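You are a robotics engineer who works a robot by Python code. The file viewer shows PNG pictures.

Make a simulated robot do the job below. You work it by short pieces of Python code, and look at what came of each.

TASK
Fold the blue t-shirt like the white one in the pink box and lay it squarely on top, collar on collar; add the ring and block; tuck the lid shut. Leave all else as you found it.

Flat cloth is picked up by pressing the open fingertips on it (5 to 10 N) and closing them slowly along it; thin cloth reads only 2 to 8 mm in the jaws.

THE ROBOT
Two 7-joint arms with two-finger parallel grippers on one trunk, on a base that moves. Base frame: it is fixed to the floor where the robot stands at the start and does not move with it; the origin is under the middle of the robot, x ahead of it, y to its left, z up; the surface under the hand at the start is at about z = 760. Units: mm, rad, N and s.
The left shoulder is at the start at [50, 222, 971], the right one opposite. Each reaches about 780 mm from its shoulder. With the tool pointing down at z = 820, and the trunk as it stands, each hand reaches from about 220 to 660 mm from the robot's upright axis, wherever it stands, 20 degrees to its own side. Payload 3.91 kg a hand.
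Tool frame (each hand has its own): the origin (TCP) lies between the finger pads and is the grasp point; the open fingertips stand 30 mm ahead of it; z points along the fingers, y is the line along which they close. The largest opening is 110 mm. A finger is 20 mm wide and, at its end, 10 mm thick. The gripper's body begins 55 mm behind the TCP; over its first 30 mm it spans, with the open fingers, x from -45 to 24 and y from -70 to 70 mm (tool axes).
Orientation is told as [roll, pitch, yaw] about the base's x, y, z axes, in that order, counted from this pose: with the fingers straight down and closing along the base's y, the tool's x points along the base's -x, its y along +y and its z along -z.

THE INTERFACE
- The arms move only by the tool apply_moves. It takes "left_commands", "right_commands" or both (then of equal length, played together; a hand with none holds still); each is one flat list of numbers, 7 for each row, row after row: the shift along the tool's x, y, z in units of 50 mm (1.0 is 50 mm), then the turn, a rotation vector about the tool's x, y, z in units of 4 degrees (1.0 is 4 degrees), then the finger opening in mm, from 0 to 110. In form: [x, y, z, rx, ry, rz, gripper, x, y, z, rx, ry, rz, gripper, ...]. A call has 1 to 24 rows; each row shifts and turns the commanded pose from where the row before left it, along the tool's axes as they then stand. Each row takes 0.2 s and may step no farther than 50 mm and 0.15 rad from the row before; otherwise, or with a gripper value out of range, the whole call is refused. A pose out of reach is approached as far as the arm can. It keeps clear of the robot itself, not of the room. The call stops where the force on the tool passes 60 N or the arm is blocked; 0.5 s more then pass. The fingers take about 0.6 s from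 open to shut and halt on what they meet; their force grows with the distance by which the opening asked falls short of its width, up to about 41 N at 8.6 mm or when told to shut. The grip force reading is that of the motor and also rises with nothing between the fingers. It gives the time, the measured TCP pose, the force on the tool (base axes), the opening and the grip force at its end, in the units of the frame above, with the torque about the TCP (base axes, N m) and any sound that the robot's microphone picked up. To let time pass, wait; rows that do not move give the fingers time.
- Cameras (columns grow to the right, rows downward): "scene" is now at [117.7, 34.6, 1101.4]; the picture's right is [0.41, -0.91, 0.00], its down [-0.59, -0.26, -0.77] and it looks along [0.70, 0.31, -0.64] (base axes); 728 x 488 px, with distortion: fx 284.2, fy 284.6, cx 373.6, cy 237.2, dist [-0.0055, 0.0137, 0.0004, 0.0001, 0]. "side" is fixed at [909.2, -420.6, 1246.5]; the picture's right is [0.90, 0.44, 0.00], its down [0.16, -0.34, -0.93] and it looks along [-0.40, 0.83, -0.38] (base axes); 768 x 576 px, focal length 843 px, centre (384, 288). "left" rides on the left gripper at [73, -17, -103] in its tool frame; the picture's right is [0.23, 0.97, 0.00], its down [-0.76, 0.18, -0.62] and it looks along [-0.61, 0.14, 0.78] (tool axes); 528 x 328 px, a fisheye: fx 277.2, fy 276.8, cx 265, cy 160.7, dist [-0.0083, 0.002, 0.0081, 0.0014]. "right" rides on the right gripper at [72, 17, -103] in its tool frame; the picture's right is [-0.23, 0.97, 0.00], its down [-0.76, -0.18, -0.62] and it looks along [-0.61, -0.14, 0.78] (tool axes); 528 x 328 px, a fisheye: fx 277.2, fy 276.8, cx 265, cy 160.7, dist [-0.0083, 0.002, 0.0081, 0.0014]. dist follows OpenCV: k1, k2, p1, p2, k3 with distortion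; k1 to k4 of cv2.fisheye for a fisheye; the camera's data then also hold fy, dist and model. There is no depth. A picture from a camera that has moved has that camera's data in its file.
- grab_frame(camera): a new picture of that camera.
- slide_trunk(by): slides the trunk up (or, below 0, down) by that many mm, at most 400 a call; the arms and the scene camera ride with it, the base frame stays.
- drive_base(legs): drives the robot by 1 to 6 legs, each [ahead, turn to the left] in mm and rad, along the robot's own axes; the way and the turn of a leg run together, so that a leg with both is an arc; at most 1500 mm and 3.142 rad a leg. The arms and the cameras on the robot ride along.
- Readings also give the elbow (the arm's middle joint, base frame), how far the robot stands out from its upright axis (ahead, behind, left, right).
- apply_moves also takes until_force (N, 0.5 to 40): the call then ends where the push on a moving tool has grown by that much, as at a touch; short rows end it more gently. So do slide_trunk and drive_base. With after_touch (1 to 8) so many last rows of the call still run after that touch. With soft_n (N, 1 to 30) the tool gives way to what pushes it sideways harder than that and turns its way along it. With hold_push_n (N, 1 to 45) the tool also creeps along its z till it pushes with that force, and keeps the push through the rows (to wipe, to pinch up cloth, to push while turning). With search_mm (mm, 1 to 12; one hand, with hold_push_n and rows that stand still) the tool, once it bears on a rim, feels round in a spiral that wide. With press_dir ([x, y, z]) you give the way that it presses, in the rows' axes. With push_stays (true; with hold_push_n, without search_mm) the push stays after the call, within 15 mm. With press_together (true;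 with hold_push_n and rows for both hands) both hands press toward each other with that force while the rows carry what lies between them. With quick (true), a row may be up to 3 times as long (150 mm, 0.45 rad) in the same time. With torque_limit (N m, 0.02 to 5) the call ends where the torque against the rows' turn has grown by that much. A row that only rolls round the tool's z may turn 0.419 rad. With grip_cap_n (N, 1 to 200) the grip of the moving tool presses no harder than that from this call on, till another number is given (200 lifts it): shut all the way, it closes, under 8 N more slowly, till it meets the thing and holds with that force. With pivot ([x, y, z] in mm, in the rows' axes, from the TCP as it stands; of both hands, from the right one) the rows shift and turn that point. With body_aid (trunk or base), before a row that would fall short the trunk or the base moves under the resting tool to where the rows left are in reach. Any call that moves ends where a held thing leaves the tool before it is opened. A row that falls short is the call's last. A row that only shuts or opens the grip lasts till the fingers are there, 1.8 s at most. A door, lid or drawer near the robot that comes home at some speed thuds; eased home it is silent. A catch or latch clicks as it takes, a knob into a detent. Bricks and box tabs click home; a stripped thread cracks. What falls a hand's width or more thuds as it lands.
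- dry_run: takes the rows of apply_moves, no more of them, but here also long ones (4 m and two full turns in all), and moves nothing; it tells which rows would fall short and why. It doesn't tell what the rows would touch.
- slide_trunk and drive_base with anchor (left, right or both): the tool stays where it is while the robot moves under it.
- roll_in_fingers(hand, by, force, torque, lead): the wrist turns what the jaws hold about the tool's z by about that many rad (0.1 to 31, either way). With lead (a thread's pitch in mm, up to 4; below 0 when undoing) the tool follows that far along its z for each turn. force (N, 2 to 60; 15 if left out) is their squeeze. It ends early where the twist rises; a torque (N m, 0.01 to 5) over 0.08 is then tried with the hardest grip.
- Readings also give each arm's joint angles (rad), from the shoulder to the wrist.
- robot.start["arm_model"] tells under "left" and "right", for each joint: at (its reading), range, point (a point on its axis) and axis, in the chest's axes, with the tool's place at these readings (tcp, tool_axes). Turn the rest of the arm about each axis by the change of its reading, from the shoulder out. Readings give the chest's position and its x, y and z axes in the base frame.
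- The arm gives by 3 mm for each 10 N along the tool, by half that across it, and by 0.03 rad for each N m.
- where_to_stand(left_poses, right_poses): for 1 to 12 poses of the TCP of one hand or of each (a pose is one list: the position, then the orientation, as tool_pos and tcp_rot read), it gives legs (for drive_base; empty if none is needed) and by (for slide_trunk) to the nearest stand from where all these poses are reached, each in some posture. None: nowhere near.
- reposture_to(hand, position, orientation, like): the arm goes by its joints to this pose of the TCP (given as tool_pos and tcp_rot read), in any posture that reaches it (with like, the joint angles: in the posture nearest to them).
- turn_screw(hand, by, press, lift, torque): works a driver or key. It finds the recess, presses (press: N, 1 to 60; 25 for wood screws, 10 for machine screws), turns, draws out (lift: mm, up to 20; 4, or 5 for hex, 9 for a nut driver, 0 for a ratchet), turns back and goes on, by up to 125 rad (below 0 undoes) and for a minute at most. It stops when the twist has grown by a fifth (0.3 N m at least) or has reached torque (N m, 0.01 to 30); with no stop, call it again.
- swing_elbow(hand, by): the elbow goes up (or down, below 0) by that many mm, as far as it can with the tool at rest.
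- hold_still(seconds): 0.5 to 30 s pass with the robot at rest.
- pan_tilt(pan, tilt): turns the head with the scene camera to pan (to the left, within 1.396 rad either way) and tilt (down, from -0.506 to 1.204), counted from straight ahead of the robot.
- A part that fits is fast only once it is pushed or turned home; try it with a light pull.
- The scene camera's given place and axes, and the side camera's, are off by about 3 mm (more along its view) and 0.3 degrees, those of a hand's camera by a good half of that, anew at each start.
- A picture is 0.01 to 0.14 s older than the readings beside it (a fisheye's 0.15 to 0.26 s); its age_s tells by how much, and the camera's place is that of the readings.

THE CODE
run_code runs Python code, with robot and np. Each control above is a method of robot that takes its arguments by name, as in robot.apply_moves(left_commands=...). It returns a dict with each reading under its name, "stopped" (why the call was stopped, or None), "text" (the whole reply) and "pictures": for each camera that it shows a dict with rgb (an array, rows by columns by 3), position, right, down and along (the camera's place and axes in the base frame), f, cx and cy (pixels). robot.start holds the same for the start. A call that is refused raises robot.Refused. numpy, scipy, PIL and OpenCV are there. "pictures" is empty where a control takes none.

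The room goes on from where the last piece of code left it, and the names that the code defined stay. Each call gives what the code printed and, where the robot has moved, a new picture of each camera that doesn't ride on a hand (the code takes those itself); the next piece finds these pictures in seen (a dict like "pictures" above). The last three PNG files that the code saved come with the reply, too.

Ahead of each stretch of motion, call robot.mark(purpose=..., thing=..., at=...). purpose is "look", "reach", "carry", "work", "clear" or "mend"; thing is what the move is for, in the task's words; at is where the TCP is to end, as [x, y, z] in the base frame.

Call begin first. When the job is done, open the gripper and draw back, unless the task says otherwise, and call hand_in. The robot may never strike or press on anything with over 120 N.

Request:
begin()

```text
The code runs in /workdir/runs/start0.
time_s: 0.0
left_tool_pos: [337.8, 421.8, 938.6]
left_tcp_rot: [0.0, 0.002, 0.002]
left_wrist_force: [0.0, 0.0, 0.0]
left_wrist_torque: [0.0, 0.0, 0.0]
left_finger_gap: 110.0
left_grasp_force: 0.2
left_joint angles: [0.065, 1.957, 0.176, 1.852, 2.011, -1.684, 0.33]
left_elbow: [62.0, 497.0, 1088.0]
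right_tool_pos: [453.4, -5.4, 978.3]
right_tcp_rot: [0.0, 0.0, 0.0]
right_wrist_force: [0.0, 0.0, 0.0]
right_wrist_torque: [0.0, 0.0, 0.0]
right_finger_gap: 110.0
right_grasp_force: 0.0
right_joint angles: [2.121, 0.155, -1.721, 1.248, -1.038, 1.689, -2.058]
right_elbow: [305.0, -249.0, 1124.0]
trunk travel left (down, up): [-213.0, 269.0]
robot x, y, heading: [-3.0, 0.4, -0.001]
stands out: [500.0, 290.0, 560.0, 310.0]
chest position: [-0.0, 0.0, 971.5]
chest axes: [[1.0, 0.0, 0.0], [0.0, 1.0, 0.0], [0.0, 0.0, 1.0]]
head pan, tilt: [0.419, 0.696]
at 0 s; pictures: scene, side
```

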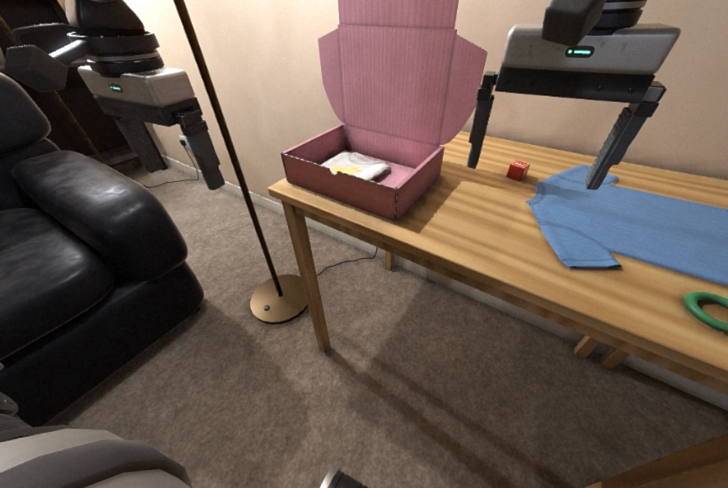

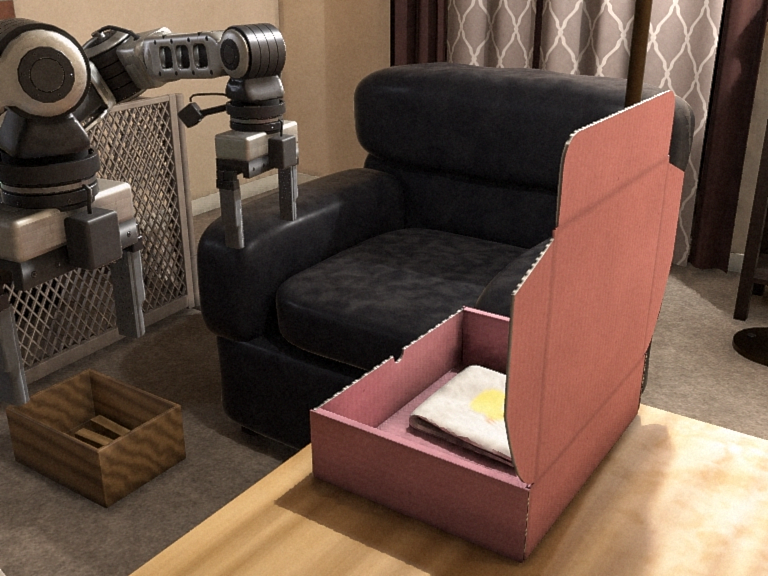

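```python
import numpy as np, cv2, json
from PIL import Image
print(robot.start.keys())
print({k:v for k,v in robot.start.items() if k not in('pictures','text')})
def save(p,name,scale=1):
    im=Image.fromarray(p['rgb'])
    if scale!=1: im=im.resize((int(im.width*scale),int(im.height*scale)),Image.LANCZOS)
    im.save(name)
P={}
for c in ['scene','side','left','right']:
    r=robot.grab_frame(camera=c)
    P[c]=r['pictures'][c]
    print(c,{k:v for k,v in P[c].items() if k!='rgb'})
save(P['scene'],'scene.png',2);save(P['left'],'left.png',2);save(P['right'],'right.png',2)
```

```text
dict_keys(['stopped', 'text', 'time_s', 'left_tool_pos', 'left_tcp_rot', 'left_wrist_force', 'left_wrist_torque', 'left_finger_gap', 'left_grasp_force', 'left_joint angles', 'left_elbow', 'right_tool_pos', 'right_tcp_rot', 'right_wrist_force', 'right_wrist_torque', 'right_finger_gap', 'right_grasp_force', 'right_joint angles', 'right_elbow', 'trunk travel left (down, up)', 'robot x, y, heading', 'stands out', 'chest position', 'chest axes', 'head pan, tilt', 'pictures', 'arm_model'])
{'stopped': None, 'time_s': 0.0, 'left_tool_pos': [337.8, 421.8, 938.6], 'left_tcp_rot': [0.0, 0.002, 0.002], 'left_wrist_force': [0.0, 0.0, 0.0], 'left_wrist_torque': [0.0, 0.0, 0.0], 'left_finger_gap': 110.0, 'left_grasp_force': 0.2, 'left_joint angles': [0.065, 1.957, 0.176, 1.852, 2.011, -1.684, 0.33], 'left_elbow': [62.0, 497.0, 1088.0], 'right_tool_pos': [453.4, -5.4, 978.3], 'right_tcp_rot': [0.0, 0.0, 0.0], 'right_wrist_force': [0.0, 0.0, 0.0], 'right_wrist_torque': [0.0, 0.0, 0.0], 'right_finger_gap': 110.0, 'right_grasp_force': 0.0, 'right_joint angles': [2.121, 0.155, -1.721, 1.248, -1.038, 1.689, -2.058], 'right_elbow': [305.0, -249.0, 1124.0], 'trunk travel left (down, up)': [-213.0, 269.0], 'robot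 x, y, heading': [-3.0, 0.4, -0.001], 'stands out': [500.0, 290.0, 560.0, 310.0], 'chest position': [-0.0, 0.0, 971.5], 'chest axes': [[1.0, 0.0, 0.0], [0.0, 1.0, 0.0], [0.0, 0.0, 1.0]], 'head pan, tilt': [0.419, 0.696], 'arm_model': {'left': {'at': [0.06458, 1.95617, 0.17645, 1.85197, 2.01114, -1.68477, 0.33004], 'range': [[-1.15192, 2.96706], [-0.40143, 2.56563], [-2.56563, 2.56563], [0.03491, 2.51327], [-2.86234, 2.86234], [-2.00713, 2.00713], [-3.00197, 3.00197]], 'point': [[50.0, 157.8, 0.0], [50.0, 222.2, 0.0], [47.8, 305.0, 33.5], [62.2, 496.7, 116.1], [153.8, 484.6, 135.0], [338.0, 421.8, 157.1], [337.9, 421.8, 102.1]], 'axis': [[0.0, -1.0, 0.0], [0.9979, 0.0, 0.0646], [0.0243, -0.9267, -0.3751], [0.2341, 0.37, -0.899], [-0.9405, 0.3206, -0.113], [-0.3227, -0.9465, 0.0005], [0.0009, 0.0003, 1.0]], 'slides': [False, False, False, False, False, False, False], 'tcp': [337.8, 421.8, -32.9], 'tool_axes': [[-1.0, -0.0015, 0.0009], [-0.0015, 1.0, -0.0003], [-0.0009, -0.0003, -1.0]]}, 'right': {'at': [2.11988, 0.15603, -1.7202, 1.24861, -1.03795, 1.69035, -2.05844], 'range': [[-1.15192, 2.96706], [-0.40143, 2.56563], [-2.56563, 2.56563], [0.03491, 2.51327], [-2.86234, 2.86234], [-2.00713, 2.00713], [-3.00197, 3.00197]], 'point': [[50.0, -157.8, 0.0], [50.0, -222.2, 0.0], [125.2, -236.1, 46.0], [304.9, -249.0, 152.5], [362.4, -177.2, 173.5], [453.5, -5.4, 196.8], [453.5, -5.4, 141.8]], 'axis': [[0.0, -1.0, 0.0], [0.5219, 0.0, -0.853], [0.8426, -0.1554, 0.5156], [-0.4964, 0.147, 0.8556], [0.4649, 0.8773, 0.1189], [-0.8837, 0.4681, 0.0007], [-0.0007, 0.0001, -1.0]], 'slides': [False, False, False, False, False, False, False], 'tcp': [453.4, -5.4, 6.8], 'tool_axes': [[-1.0, -0.0004, 0.0007], [-0.0004, 1.0, 0.0001], [-0.0007, 0.0001, -1.0]]}}}
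scene {'position': array([ 117.7,   34.6, 1101.4]), 'right': array([ 0.4063, -0.9137,  0.    ]), 'down': array([-0.5865, -0.2608, -0.7668]), 'along': array([ 0.7006,  0.3115, -0.6419]), 'f': 284.2, 'cx': 373.6, 'cy': 237.2, 'fy': 284.6, 'dist': array([-0.0055,  0.0137,  0.0004,  0.0001,  0.    ]), 'model': 'radial', 'age_s': 0.044}
side {'position': array([ 909.2, -420.6, 1246.5]), 'right': array([0.9004, 0.4351, 0.    ]), 'down': array([ 0.1646, -0.3406, -0.9257]), 'along': array([-0.4028,  0.8335, -0.3783]), 'f': 843.4, 'cx': 384.0, 'cy': 288.0, 'age_s': 0.047}
left {'position': array([ 265.9,  405.4, 1042.3]), 'right': array([-2.270e-01,  9.739e-01,  2.000e-04]), 'down': array([0.7619, 0.1774, 0.623 ]), 'along': array([ 0.6066,  0.1416, -0.7822]), 'f': 277.2, 'cx': 265.0, 'cy': 160.7, 'fy': 276.8, 'dist': array([-0.0083,  0.002 ,  0.0081,  0.0014]), 'model': 'fisheye', 'age_s': 0.252}
right {'position': array([ 380.7,   11.7, 1082.9]), 'right': array([2.285e-01, 9.735e-01, 4.000e-04]), 'down': array([ 0.7615, -0.179 ,  0.6229]), 'along': array([ 0.6064, -0.142 , -0.7823]), 'f': 277.2, 'cx': 265.0, 'cy': 160.7, 'fy': 276.8, 'dist': array([-0.0083,  0.002 ,  0.0081,  0.0014]), 'model': 'fisheye', 'age_s': 0.194}
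at 0 s; pictures: scene.png, left.png, right.png
```

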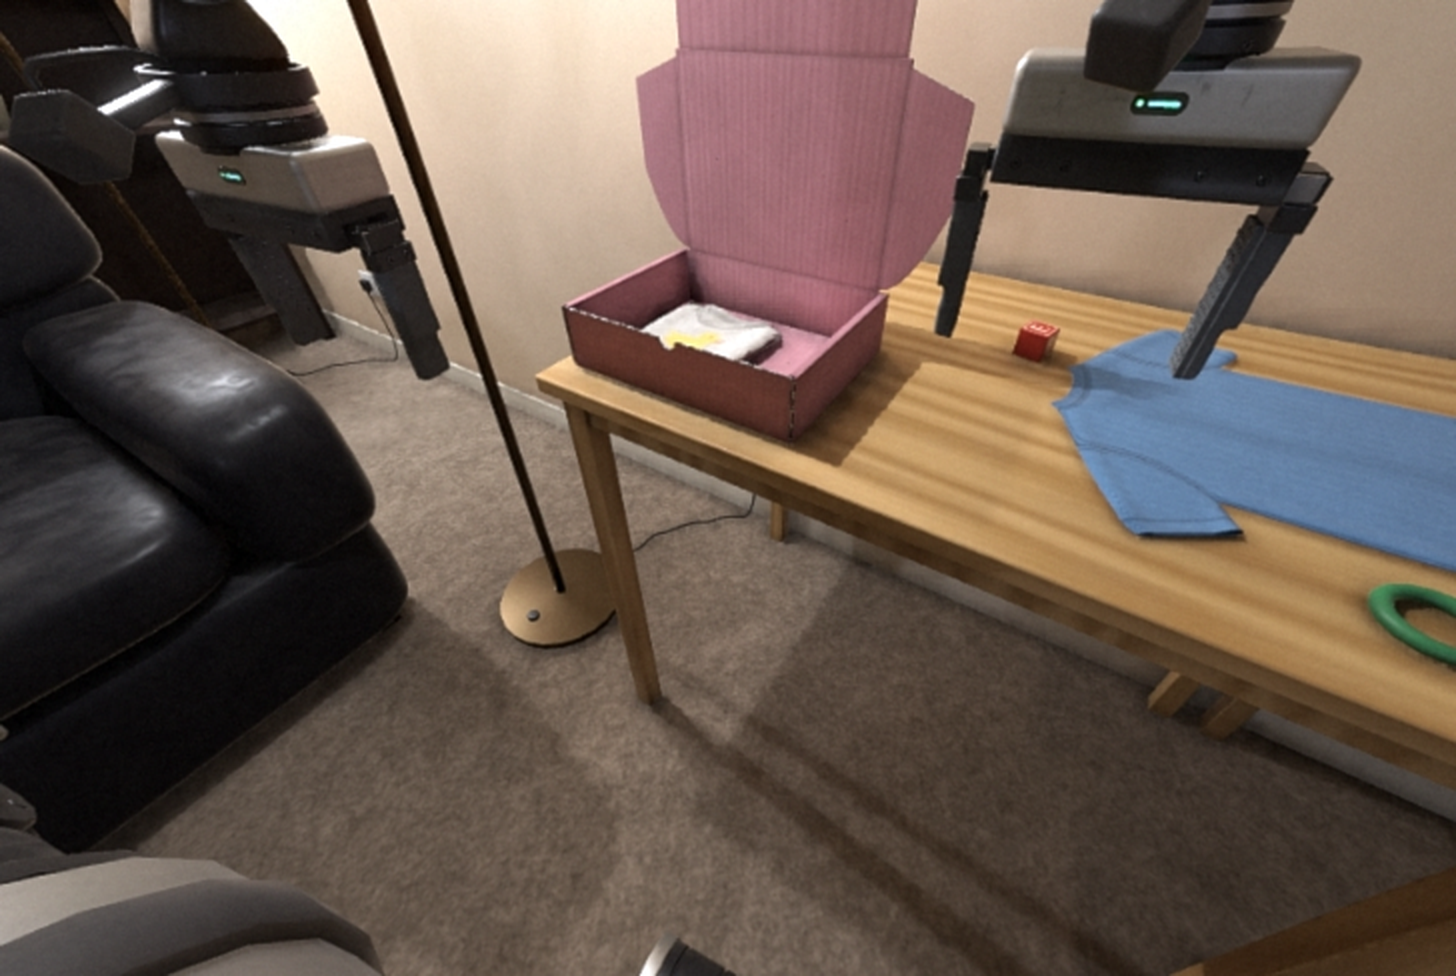

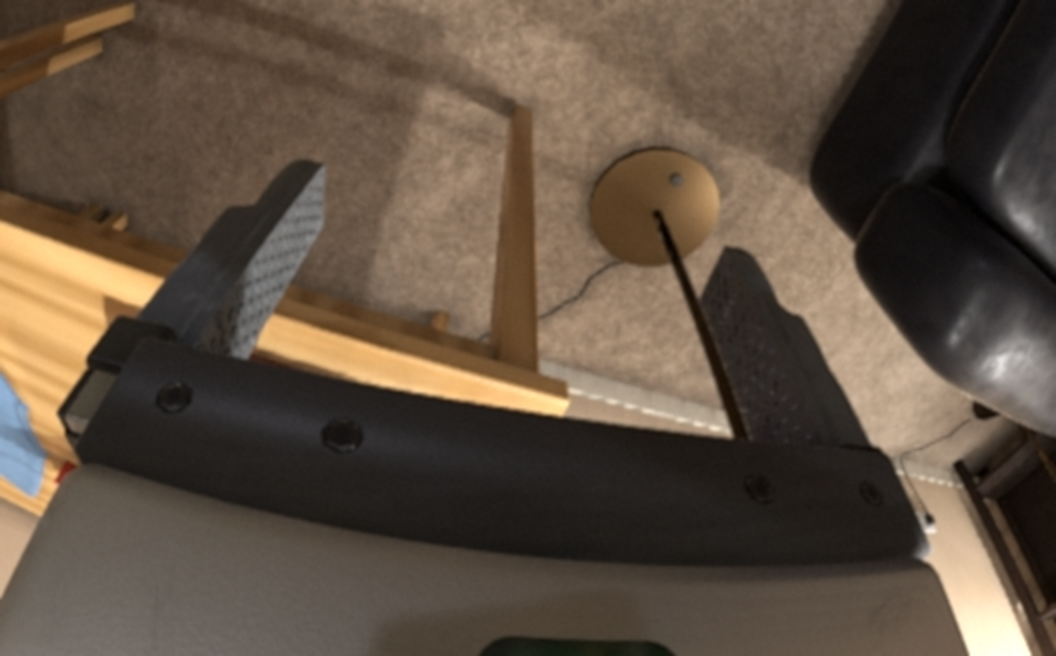

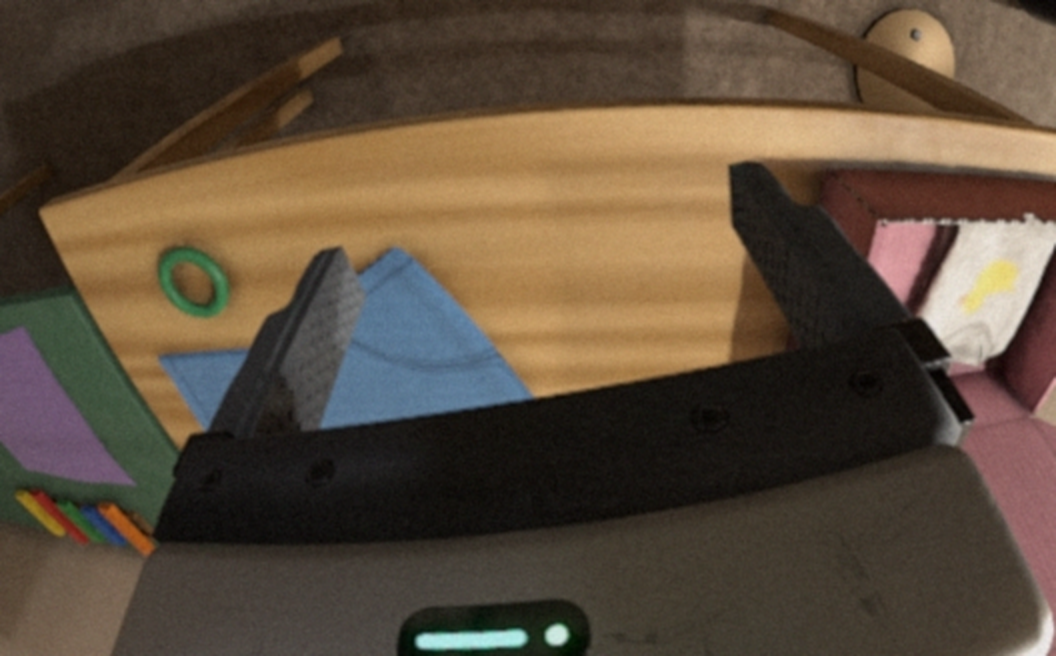

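```python
from scipy.spatial.transform import Rotation as Rot
def cam_R(p): return np.array([p['right'],p['down'],p['along']],float)
def proj(p,X):
    X=np.atleast_2d(np.array(X,float)); c=(X-p['position'])@cam_R(p).T
    fx=p['f'];fy=p.get('fy',fx);m=p.get('model')
    if m=='fisheye':
        r=np.hypot(c[:,0],c[:,1]);th=np.arctan2(r,c[:,2]);k=p['dist']
        td=th*(1+k[0]*th**2+k[1]*th**4+k[2]*th**6+k[3]*th**8)
        s=td/np.maximum(r,1e-9);x=c[:,0]*s;y=c[:,1]*s
    else:
        z=np.where(c[:,2]>1e-6,c[:,2],1e-6);x=c[:,0]/z;y=c[:,1]/z
        if m=='radial':
            k1,k2,p1,p2,k3=p['dist'];r2=x*x+y*y;f=1+k1*r2+k2*r2**2+k3*r2**3
            x,y=x*f+2*p1*x*y+p2*(r2+2*x*x),y*f+p1*(r2+2*y*y)+2*p2*x*y
    return np.stack([fx*x+p['cx'],fy*y+p['cy']],1)
def ray(p,uv):
    uv=np.atleast_2d(np.array(uv,float));fx=p['f'];fy=p.get('fy',fx);m=p.get('model')
    K=np.array([[fx,0,p['cx']],[0,fy,p['cy']],[0,0,1]])
    if m=='fisheye':
        x=(uv[:,0]-p['cx'])/fx;y=(uv[:,1]-p['cy'])/fy;td=np.hypot(x,y);th=td.copy();k=p['dist']
        for _ in range(30): th=td/(1+k[0]*th**2+k[1]*th**4+k[2]*th**6+k[3]*th**8)
        s=np.sin(th)/np.maximum(td,1e-9);d=np.stack([x*s,y*s,np.cos(th)],1)
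    else:
        D=np.array(p['dist'],float) if m=='radial' else np.zeros(5)
        n=cv2.undistortPoints(uv.reshape(-1,1,2),K,D).reshape(-1,2);d=np.c_[n,np.ones(len(n))]
    d=d@cam_R(p);return d/np.linalg.norm(d,axis=1,keepdims=True)
def onz(p,uv,z=760):
    d=ray(p,uv);t=(z-p['position'][2])/d[:,2];return p['position']+d*t[:,None]
def tri(*obs):
    A=np.zeros((3,3));b=np.zeros(3);L=[]
    for p,uv in obs:
        d=ray(p,uv)[0];M=np.eye(3)-np.outer(d,d);A+=M;b+=M@p['position'];L.append((M,p['position']))
    X=np.linalg.solve(A,b);return X,[round(float(np.linalg.norm(M@(X-o))),1) for M,o in L]
def topdown(p,x0,x1,y0,y1,z=760,s=2,name=None,grid=50,pts=None):
    # image: up = +x, left = +y
    xs=np.arange(x1,x0,-1/s);ys=np.arange(y1,y0,-1/s)
    XX,YY=np.meshgrid(xs,ys,indexing='ij')
    uv=proj(p,np.c_[XX.ravel(),YY.ravel(),np.full(XX.size,z)]).reshape(XX.shape+(2,)).astype(np.float32)
    im=cv2.remap(p['rgb'],uv[...,0],uv[...,1],cv2.INTER_CUBIC)
    im=np.ascontiguousarray(im)
    if grid:
        ov=im.copy()
        for x in range(int(np.ceil(x0/grid))*grid,int(x1),grid):
            r=int((x1-x)*s);cv2.line(ov,(0,r),(im.shape[1],r),(255,255,255),1)
        for y in range(int(np.ceil(y0/grid))*grid,int(y1),grid):
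            c=int((y1-y)*s);cv2.line(ov,(c,0),(c,im.shape[0]),(255,255,255),1)
        im=cv2.addWeighted(ov,0.3,im,0.7,0)
        for x in range(int(np.ceil(x0/grid))*grid,int(x1),grid):
            cv2.putText(im,str(x),(2,int((x1-x)*s)-2),0,0.45,(255,255,0),1)
        for y in range(int(np.ceil(y0/grid))*grid,int(y1),grid):
            cv2.putText(im,str(y),(int((y1-y)*s)+2,12),0,0.45,(255,255,0),1)
    if pts is not None:
        for q in pts: cv2.circle(im,(int((y1-q[1])*s),int((x1-q[0])*s)),3,(255,0,0),-1)
    if name: Image.fromarray(im).save(name)
    return im
def crop(p,u0,v0,u1,v1,s,name,step=20,pts=None,gain=1):
    im=cv2.resize(p['rgb'][v0:v1,u0:u1],None,fx=s,fy=s,interpolation=cv2.INTER_CUBIC)
    im=np.ascontiguousarray(np.clip(im.astype(float)*gain,0,255).astype(np.uint8))
    if step:
        for u in range((u0//step+1)*step,u1,step):
            c=int((u-u0+.5)*s);cv2.line(im,(c,0),(c,8),(255,255,0),1);cv2.putText(im,str(u),(c-12,20),0,0.4,(255,255,0),1)
        for v in range((v0//step+1)*step,v1,step):
            c=int((v-v0+.5)*s);cv2.line(im,(0,c),(8,c),(255,255,0),1);cv2.putText(im,str(v),(10,c+4),0,0.4,(255,255,0),1)
    if pts is not None:
        for u,v in proj(p,pts): cv2.circle(im,(int((u-u0+.5)*s),int((v-v0+.5)*s)),2,(0,255,0),-1)
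    Image.fromarray(im).save(name)
P0=dict(P)
topdown(P['scene'],300,1000,-400,650,s=1.3,name='a.png')
crop(P['side'],290,280,660,576,3.5,'b.png')
crop(P['scene'],265,100,465,230,7,'c.png',step=10)
```

```text
at 0 s; pictures: a.png, b.png, c.png
```

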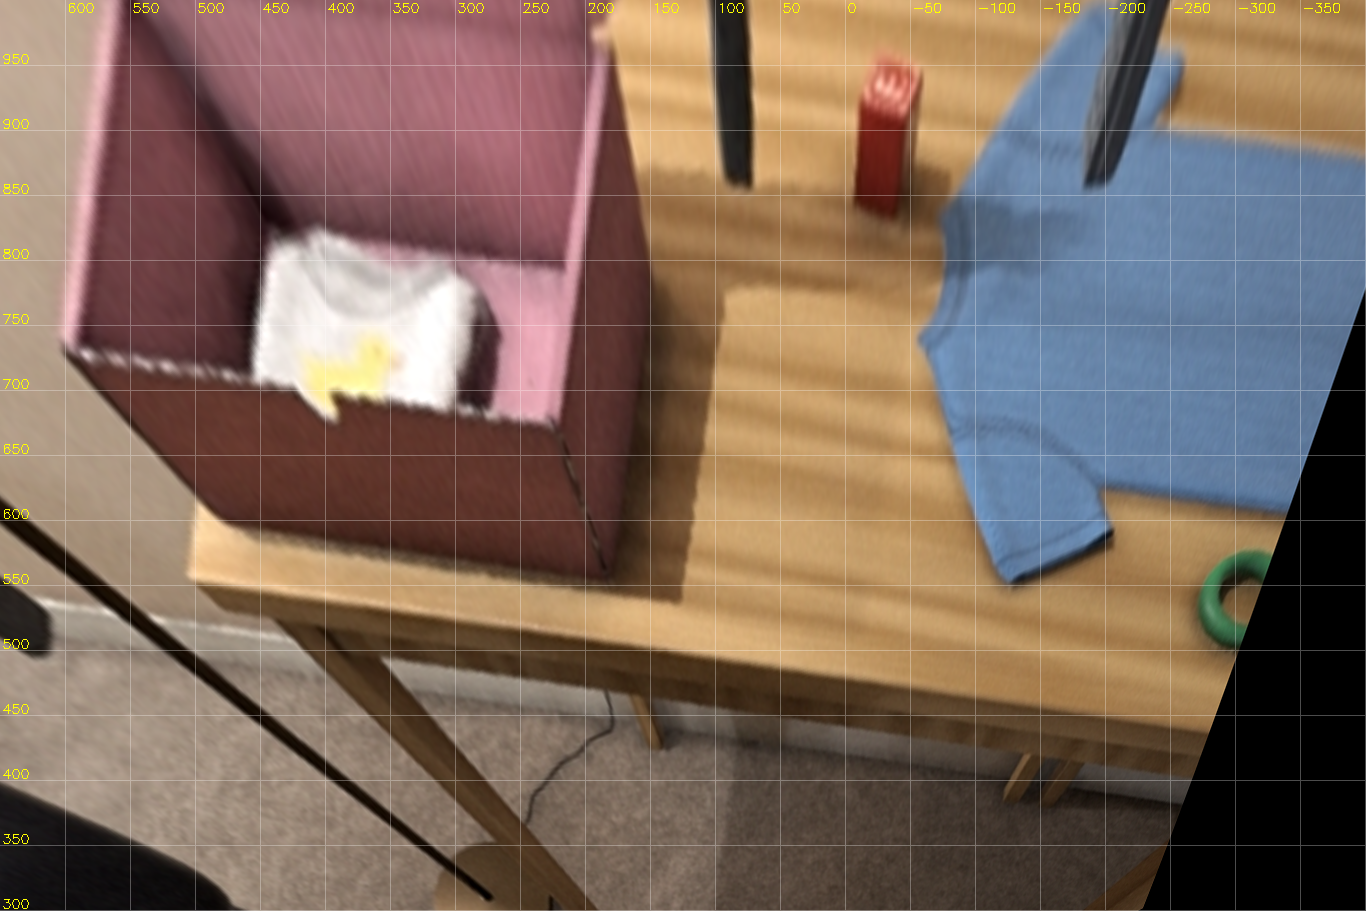

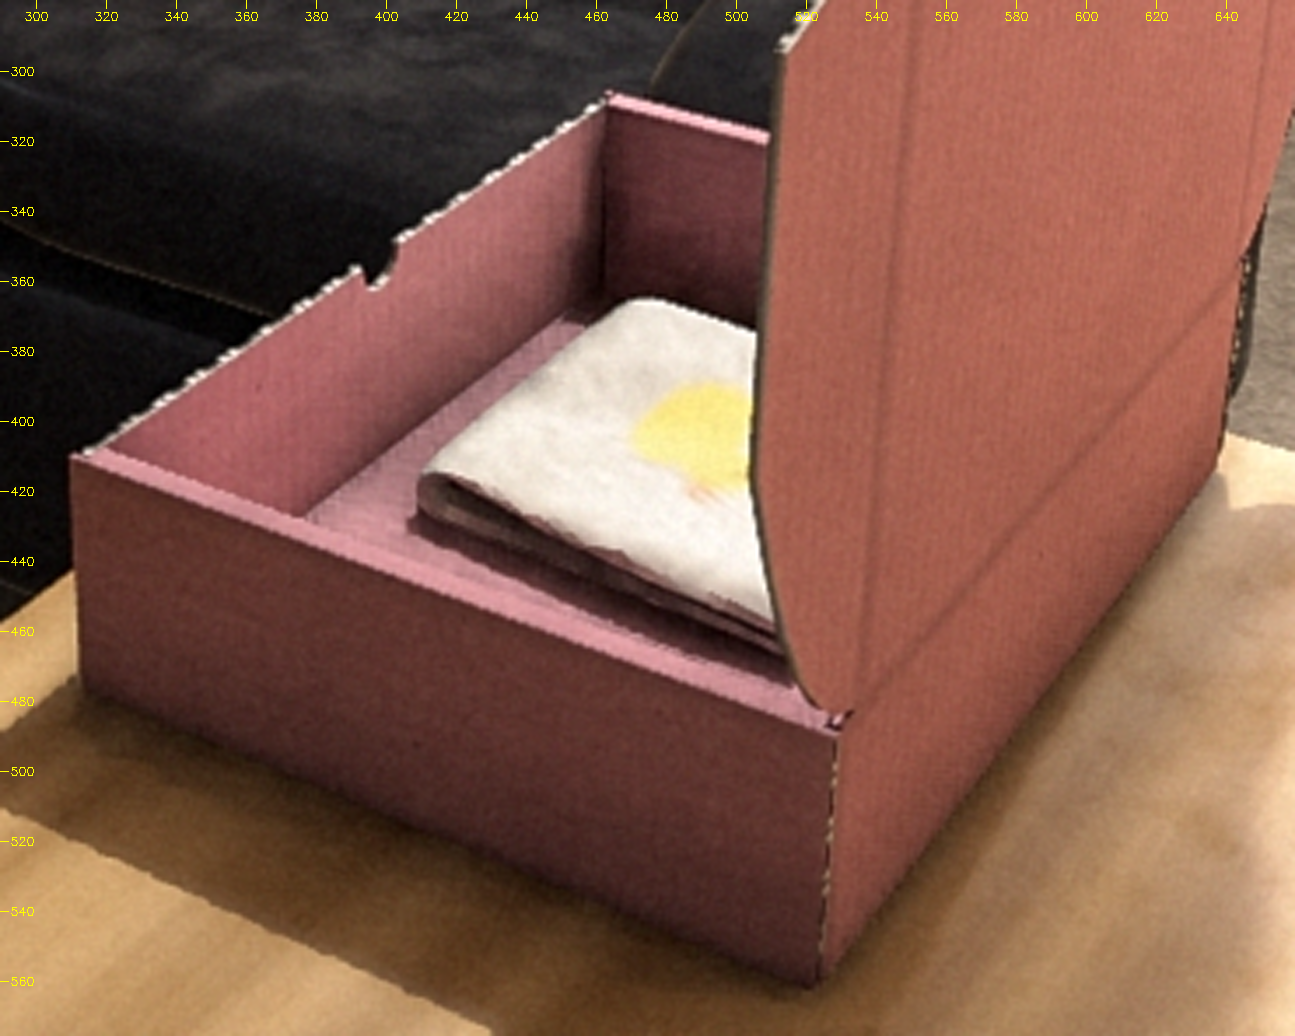

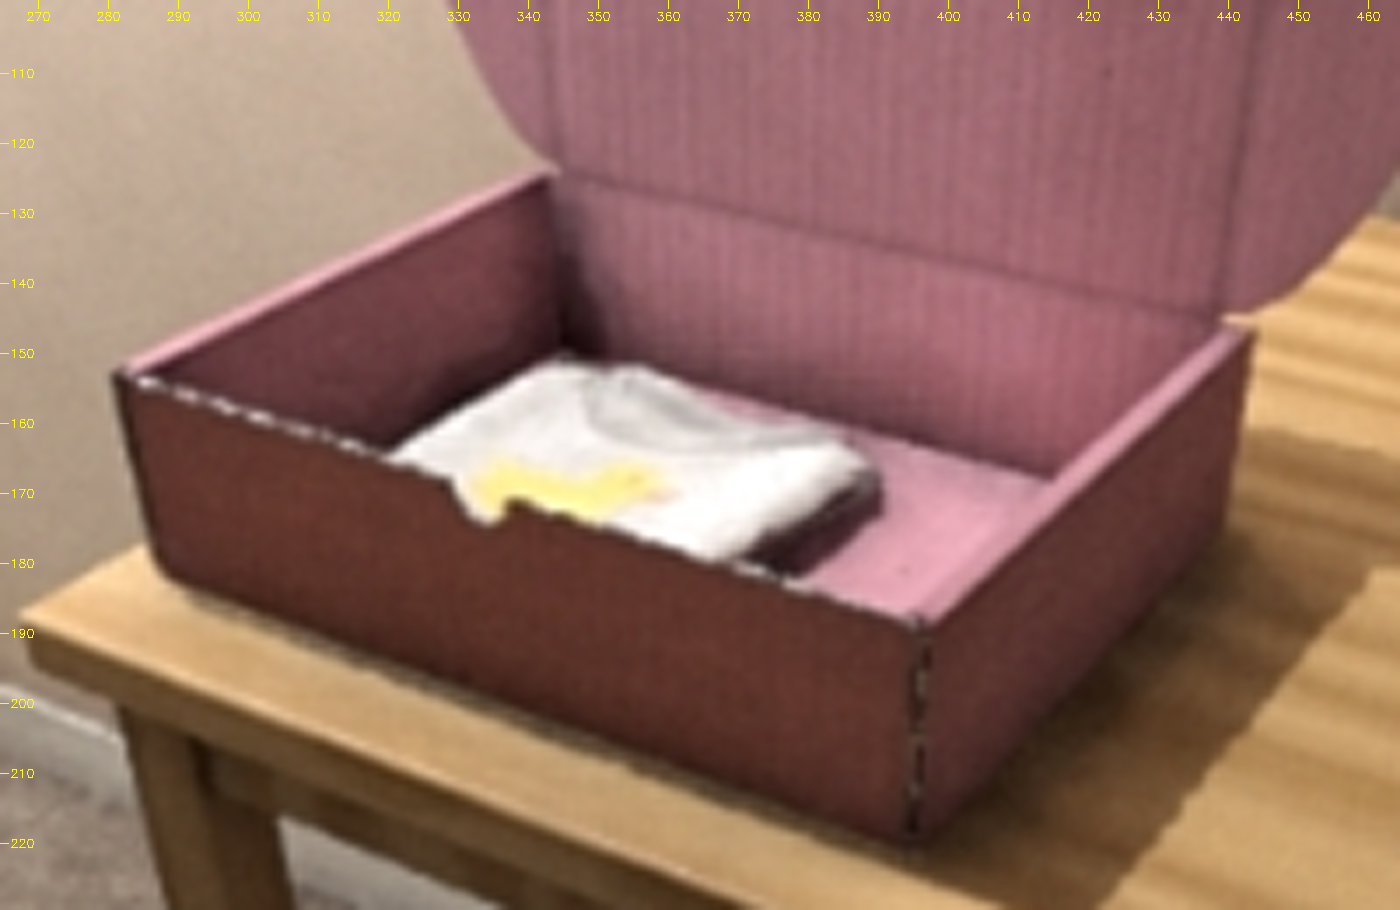

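```python
robot.mark(purpose="look",thing="blue t-shirt",at=[453,-5,978])
r=robot.pan_tilt(pan=-0.5,tilt=0.75)
def G(c):
    return robot.grab_frame(camera=c)['pictures'][c]
P1=G('scene');print({k:v for k,v in P1.items() if k!='rgb'})
save(P1,'scene.png',2)
topdown(P1,300,1150,-700,250,s=1.3,name='a.png')
```

```text
{'position': array([ 112.9,  -39.6, 1096.9]), 'right': array([-0.4777, -0.8785,  0.    ]), 'down': array([-0.5986,  0.3255, -0.7319]), 'along': array([ 0.643 , -0.3497, -0.6814]), 'f': 284.2, 'cx': 373.6, 'cy': 237.2, 'fy': 284.6, 'dist': array([-0.0055,  0.0137,  0.0004,  0.0001,  0.    ]), 'model': 'radial', 'age_s': 0.055}
at 2 s; pictures: scene, side, scene.png, a.png
```

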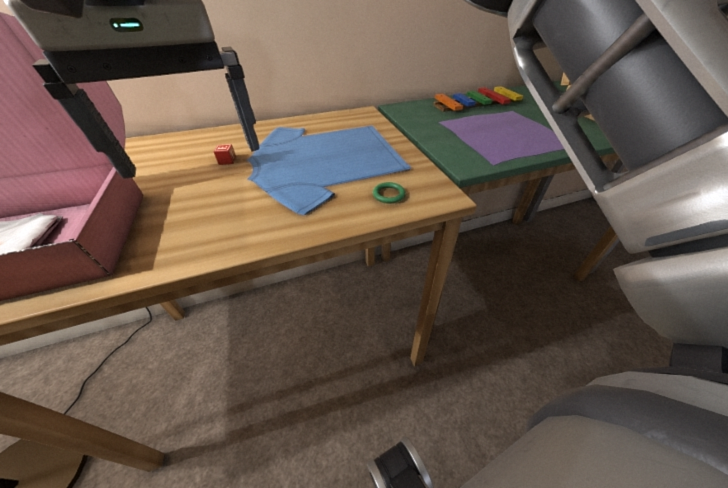

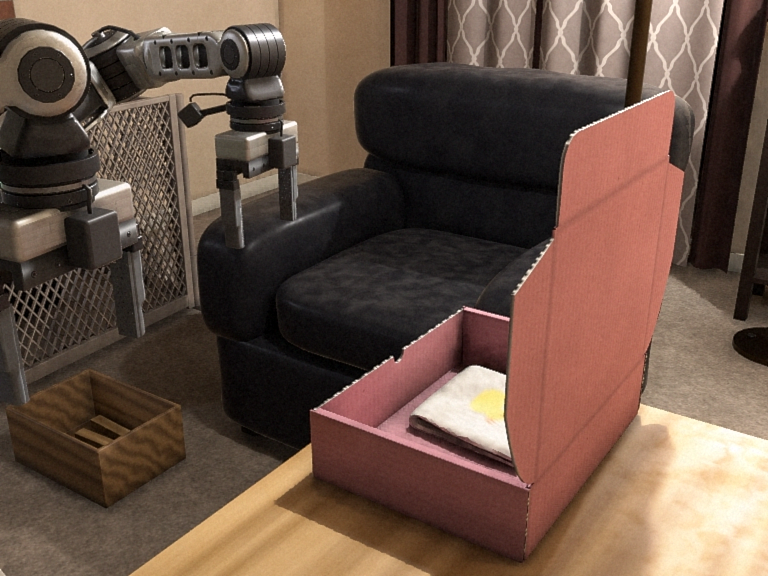

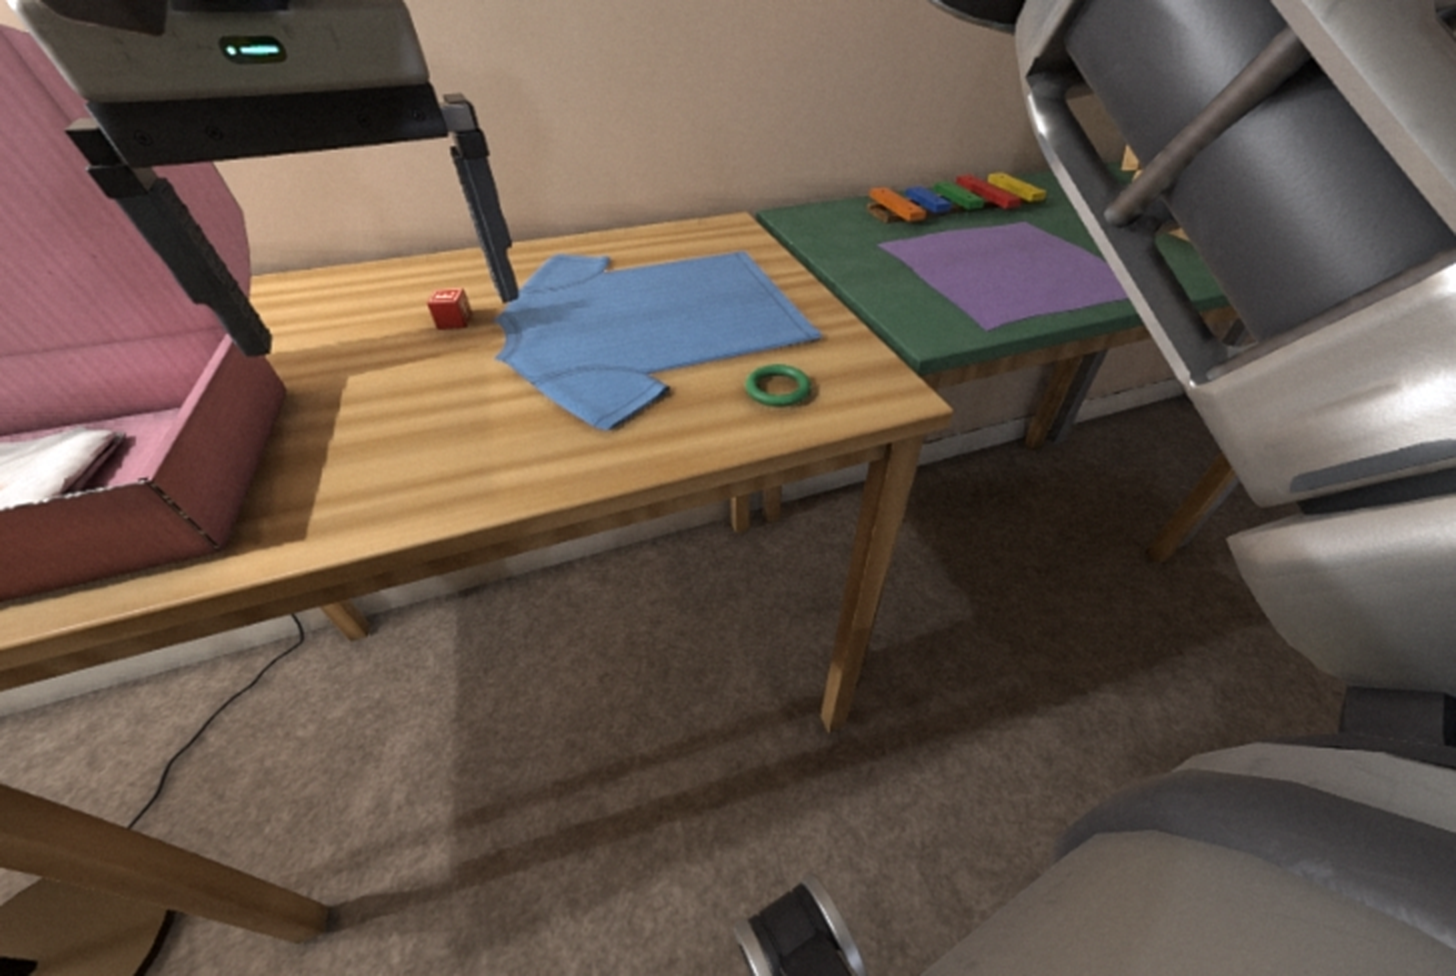

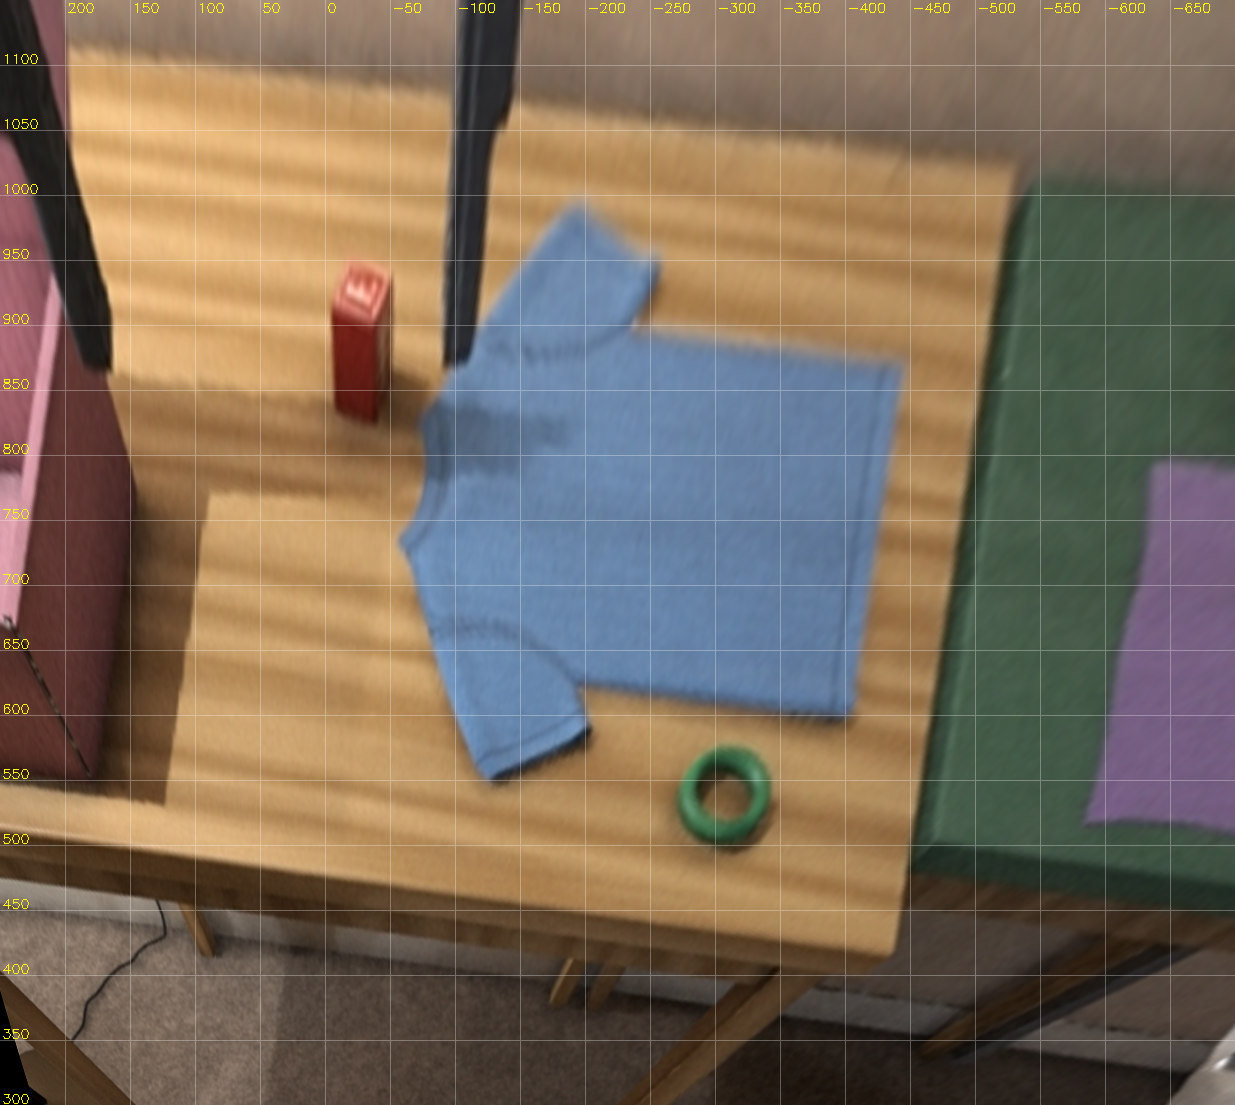

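```python
np.set_printoptions(precision=1,suppress=True)
S0,D0=P0['scene'],P0['side']
for n,a,b in [('FRtop',(396,188.5),(310.5,410)),('FRbot',(395,220),(313,477)),('BRtop',(443.5,147),(528.5,489.5)),('BRbot',(439.5,175),(523.5,561)),('FLtop',(281,152.5),(464,306.5)),
 ('lidR',(455,29),(555,230)),('lidL',(339,24),(670,160)),('wingR',(486.5,51),(513,294)),('wingL',(318.5,39),(683,170)),('notch',(334.5,174),(397,362))]:
    print(n,*tri((S0,a),(D0,b)))
print('legs',onz(P1,[(415,364),(160,462),(385,478),(405,445),(430,480)],0))
print('wheel',onz(P1,[(370,465),(405,442),(432,480)],120))
crop(D0,490,70,720,330,4,'a.png')
crop(P0['right'],400,70,528,240,6,'b.png',step=10)
crop(P1,200,110,430,230,6,'c.png',step=10)
```

```text
FRtop [543.5 178.5 838.2] [2.4, 2.4]
FRbot [545.7 176.6 765.6] [3.8, 3.8]
BRtop [766.5 145.1 838. ] [1.5, 1.5]
BRbot [767.3 144.  766.7] [1.2, 1.2]
FLtop [587.6 468.9 838.8] [1.1, 1.1]
lidR [ 767.3  159.3 1056.3] [2.7, 2.7]
lidL [ 808.8  425.4 1055.2] [3.4, 3.4]
wingR [ 757.9   95.2 1027.4] [1.9, 1.9]
wingL [ 815.6  488.6 1028.2] [0.1, 0.1]
notch [566.9 321.1 827.1] [1.1, 1.1]
legs [[ 446.8 -401.8    0. ]
 [ 578.1  447.8    0. ]
 [ 213.9 -132.9    0. ]
 [ 252.1 -228.6    0. ]
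 [ 146.9 -247.4    0. ]]
wheel [[ 245.2 -100.4  120. ]
 [ 242.7 -211.8  120. ]
 [ 140.7 -229.3  120. ]]
at 2 s; pictures: a.png, b.png, c.png
```

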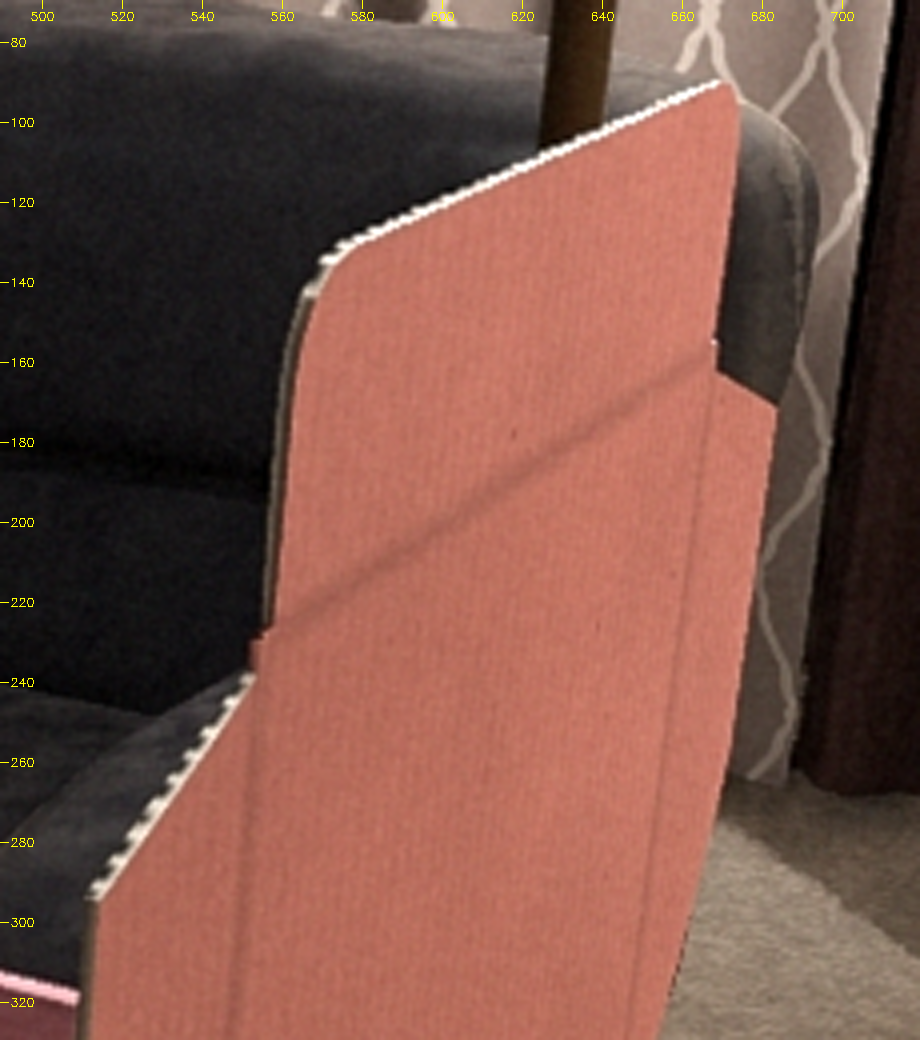

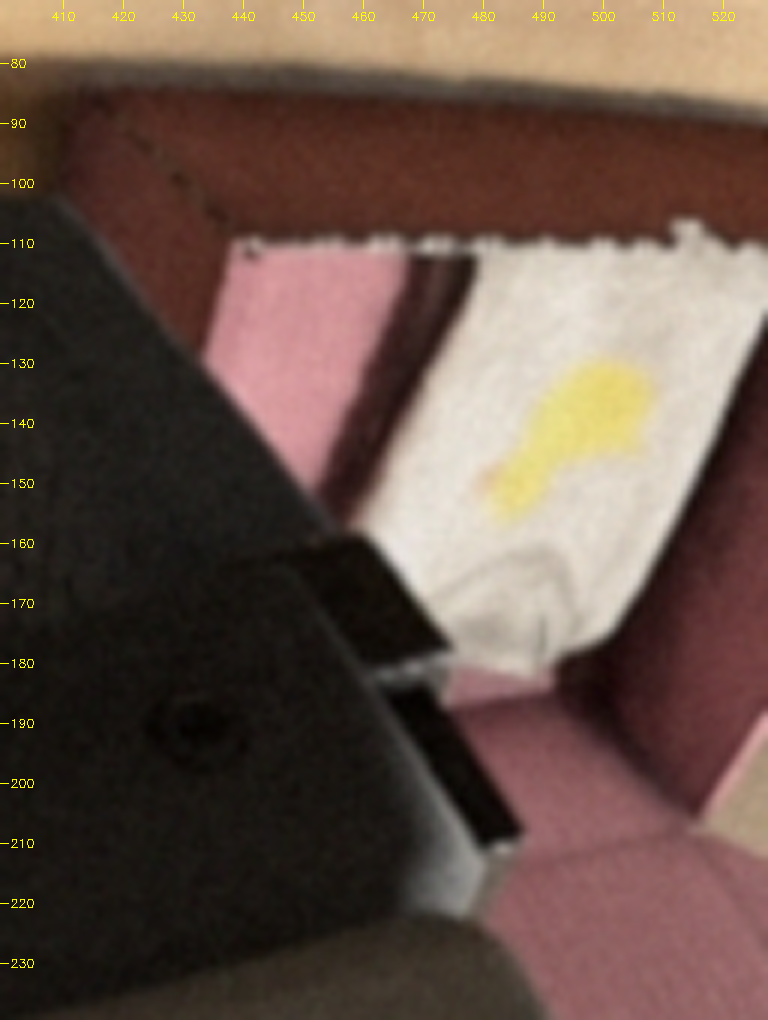

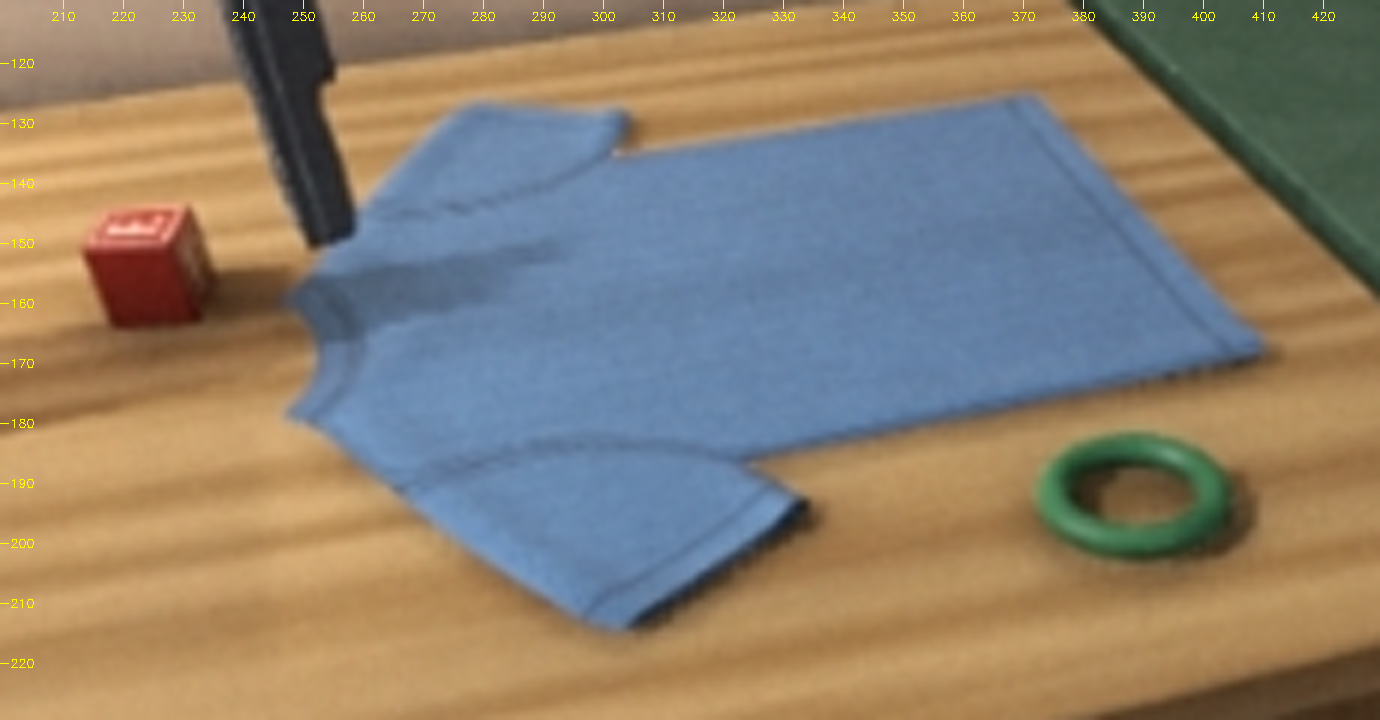

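```python
TH=np.radians(-8.6)
U=np.array([np.cos(TH),np.sin(TH),0]);V=np.array([-np.sin(TH),np.cos(TH),0]);Z=np.array([0,0,1.])
RT=np.array([U,V,Z]).T   # table->base
def t2b(q): return np.array(q,float)@RT.T
def b2t(q): return np.array(q,float)@RT
def tcam(p):
    q=dict(p)
    for k in ['position','right','down','along']: q[k]=b2t(p[k])
    return q
ims=[topdown(tcam(p),490,760,230,570,z=786,s=2,grid=20) for p in (S0,D0,P0['right'],P1)]
Image.fromarray(np.vstack([np.hstack(ims[:2]),np.hstack(ims[2:])])).save('a.png')
for n,q in [('FR',[543.5,178.5,838.2]),('BR',[766.5,145.1,838]),('FL',[587.6,468.9,838.8]),('lidR',[767.3,159.3,1056.3]),('lidL',[808.8,425.4,1055.2]),('wR',[757.9,95.2,1027.4]),('wL',[815.6,488.6,1028.2]),('legR',[446.8,-401.8,0]),('legL',[578.1,447.8,0]),('robot',[-3,0.4,0])]: print(n,b2t(q))
topdown(tcam(P1),450,1100,-400,200,z=762,s=1.8,name='b.png')
print(tri((tcam(S0),(347,170)),(tcam(D0),(492,404)),(tcam(P0['right']),(499,137))))
print(tri((tcam(S0),(355,168)),(tcam(P0['right']),(484,150))))
```

```text
FR [510.7 257.8 838.2]
BR [736.2 258.1 838. ]
FL [510.9 551.5 838.8]
lidR [ 734.9  272.2 1056.3]
lidL [ 736.1  541.6 1055.2]
wR [ 735.1  207.5 1027.4]
wL [ 733.4  605.1 1028.2]
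legR [ 501.9 -330.5    0. ]
legL [504.6 529.2   0. ]
robot [-3.  -0.1  0. ]
(array([602.3, 448.8, 782.9]), [6.8, 3.3, 8.6])
(array([619.2, 426.5, 786.6]), [4.4, 4.4])
at 2 s; pictures: a.png, b.png
```

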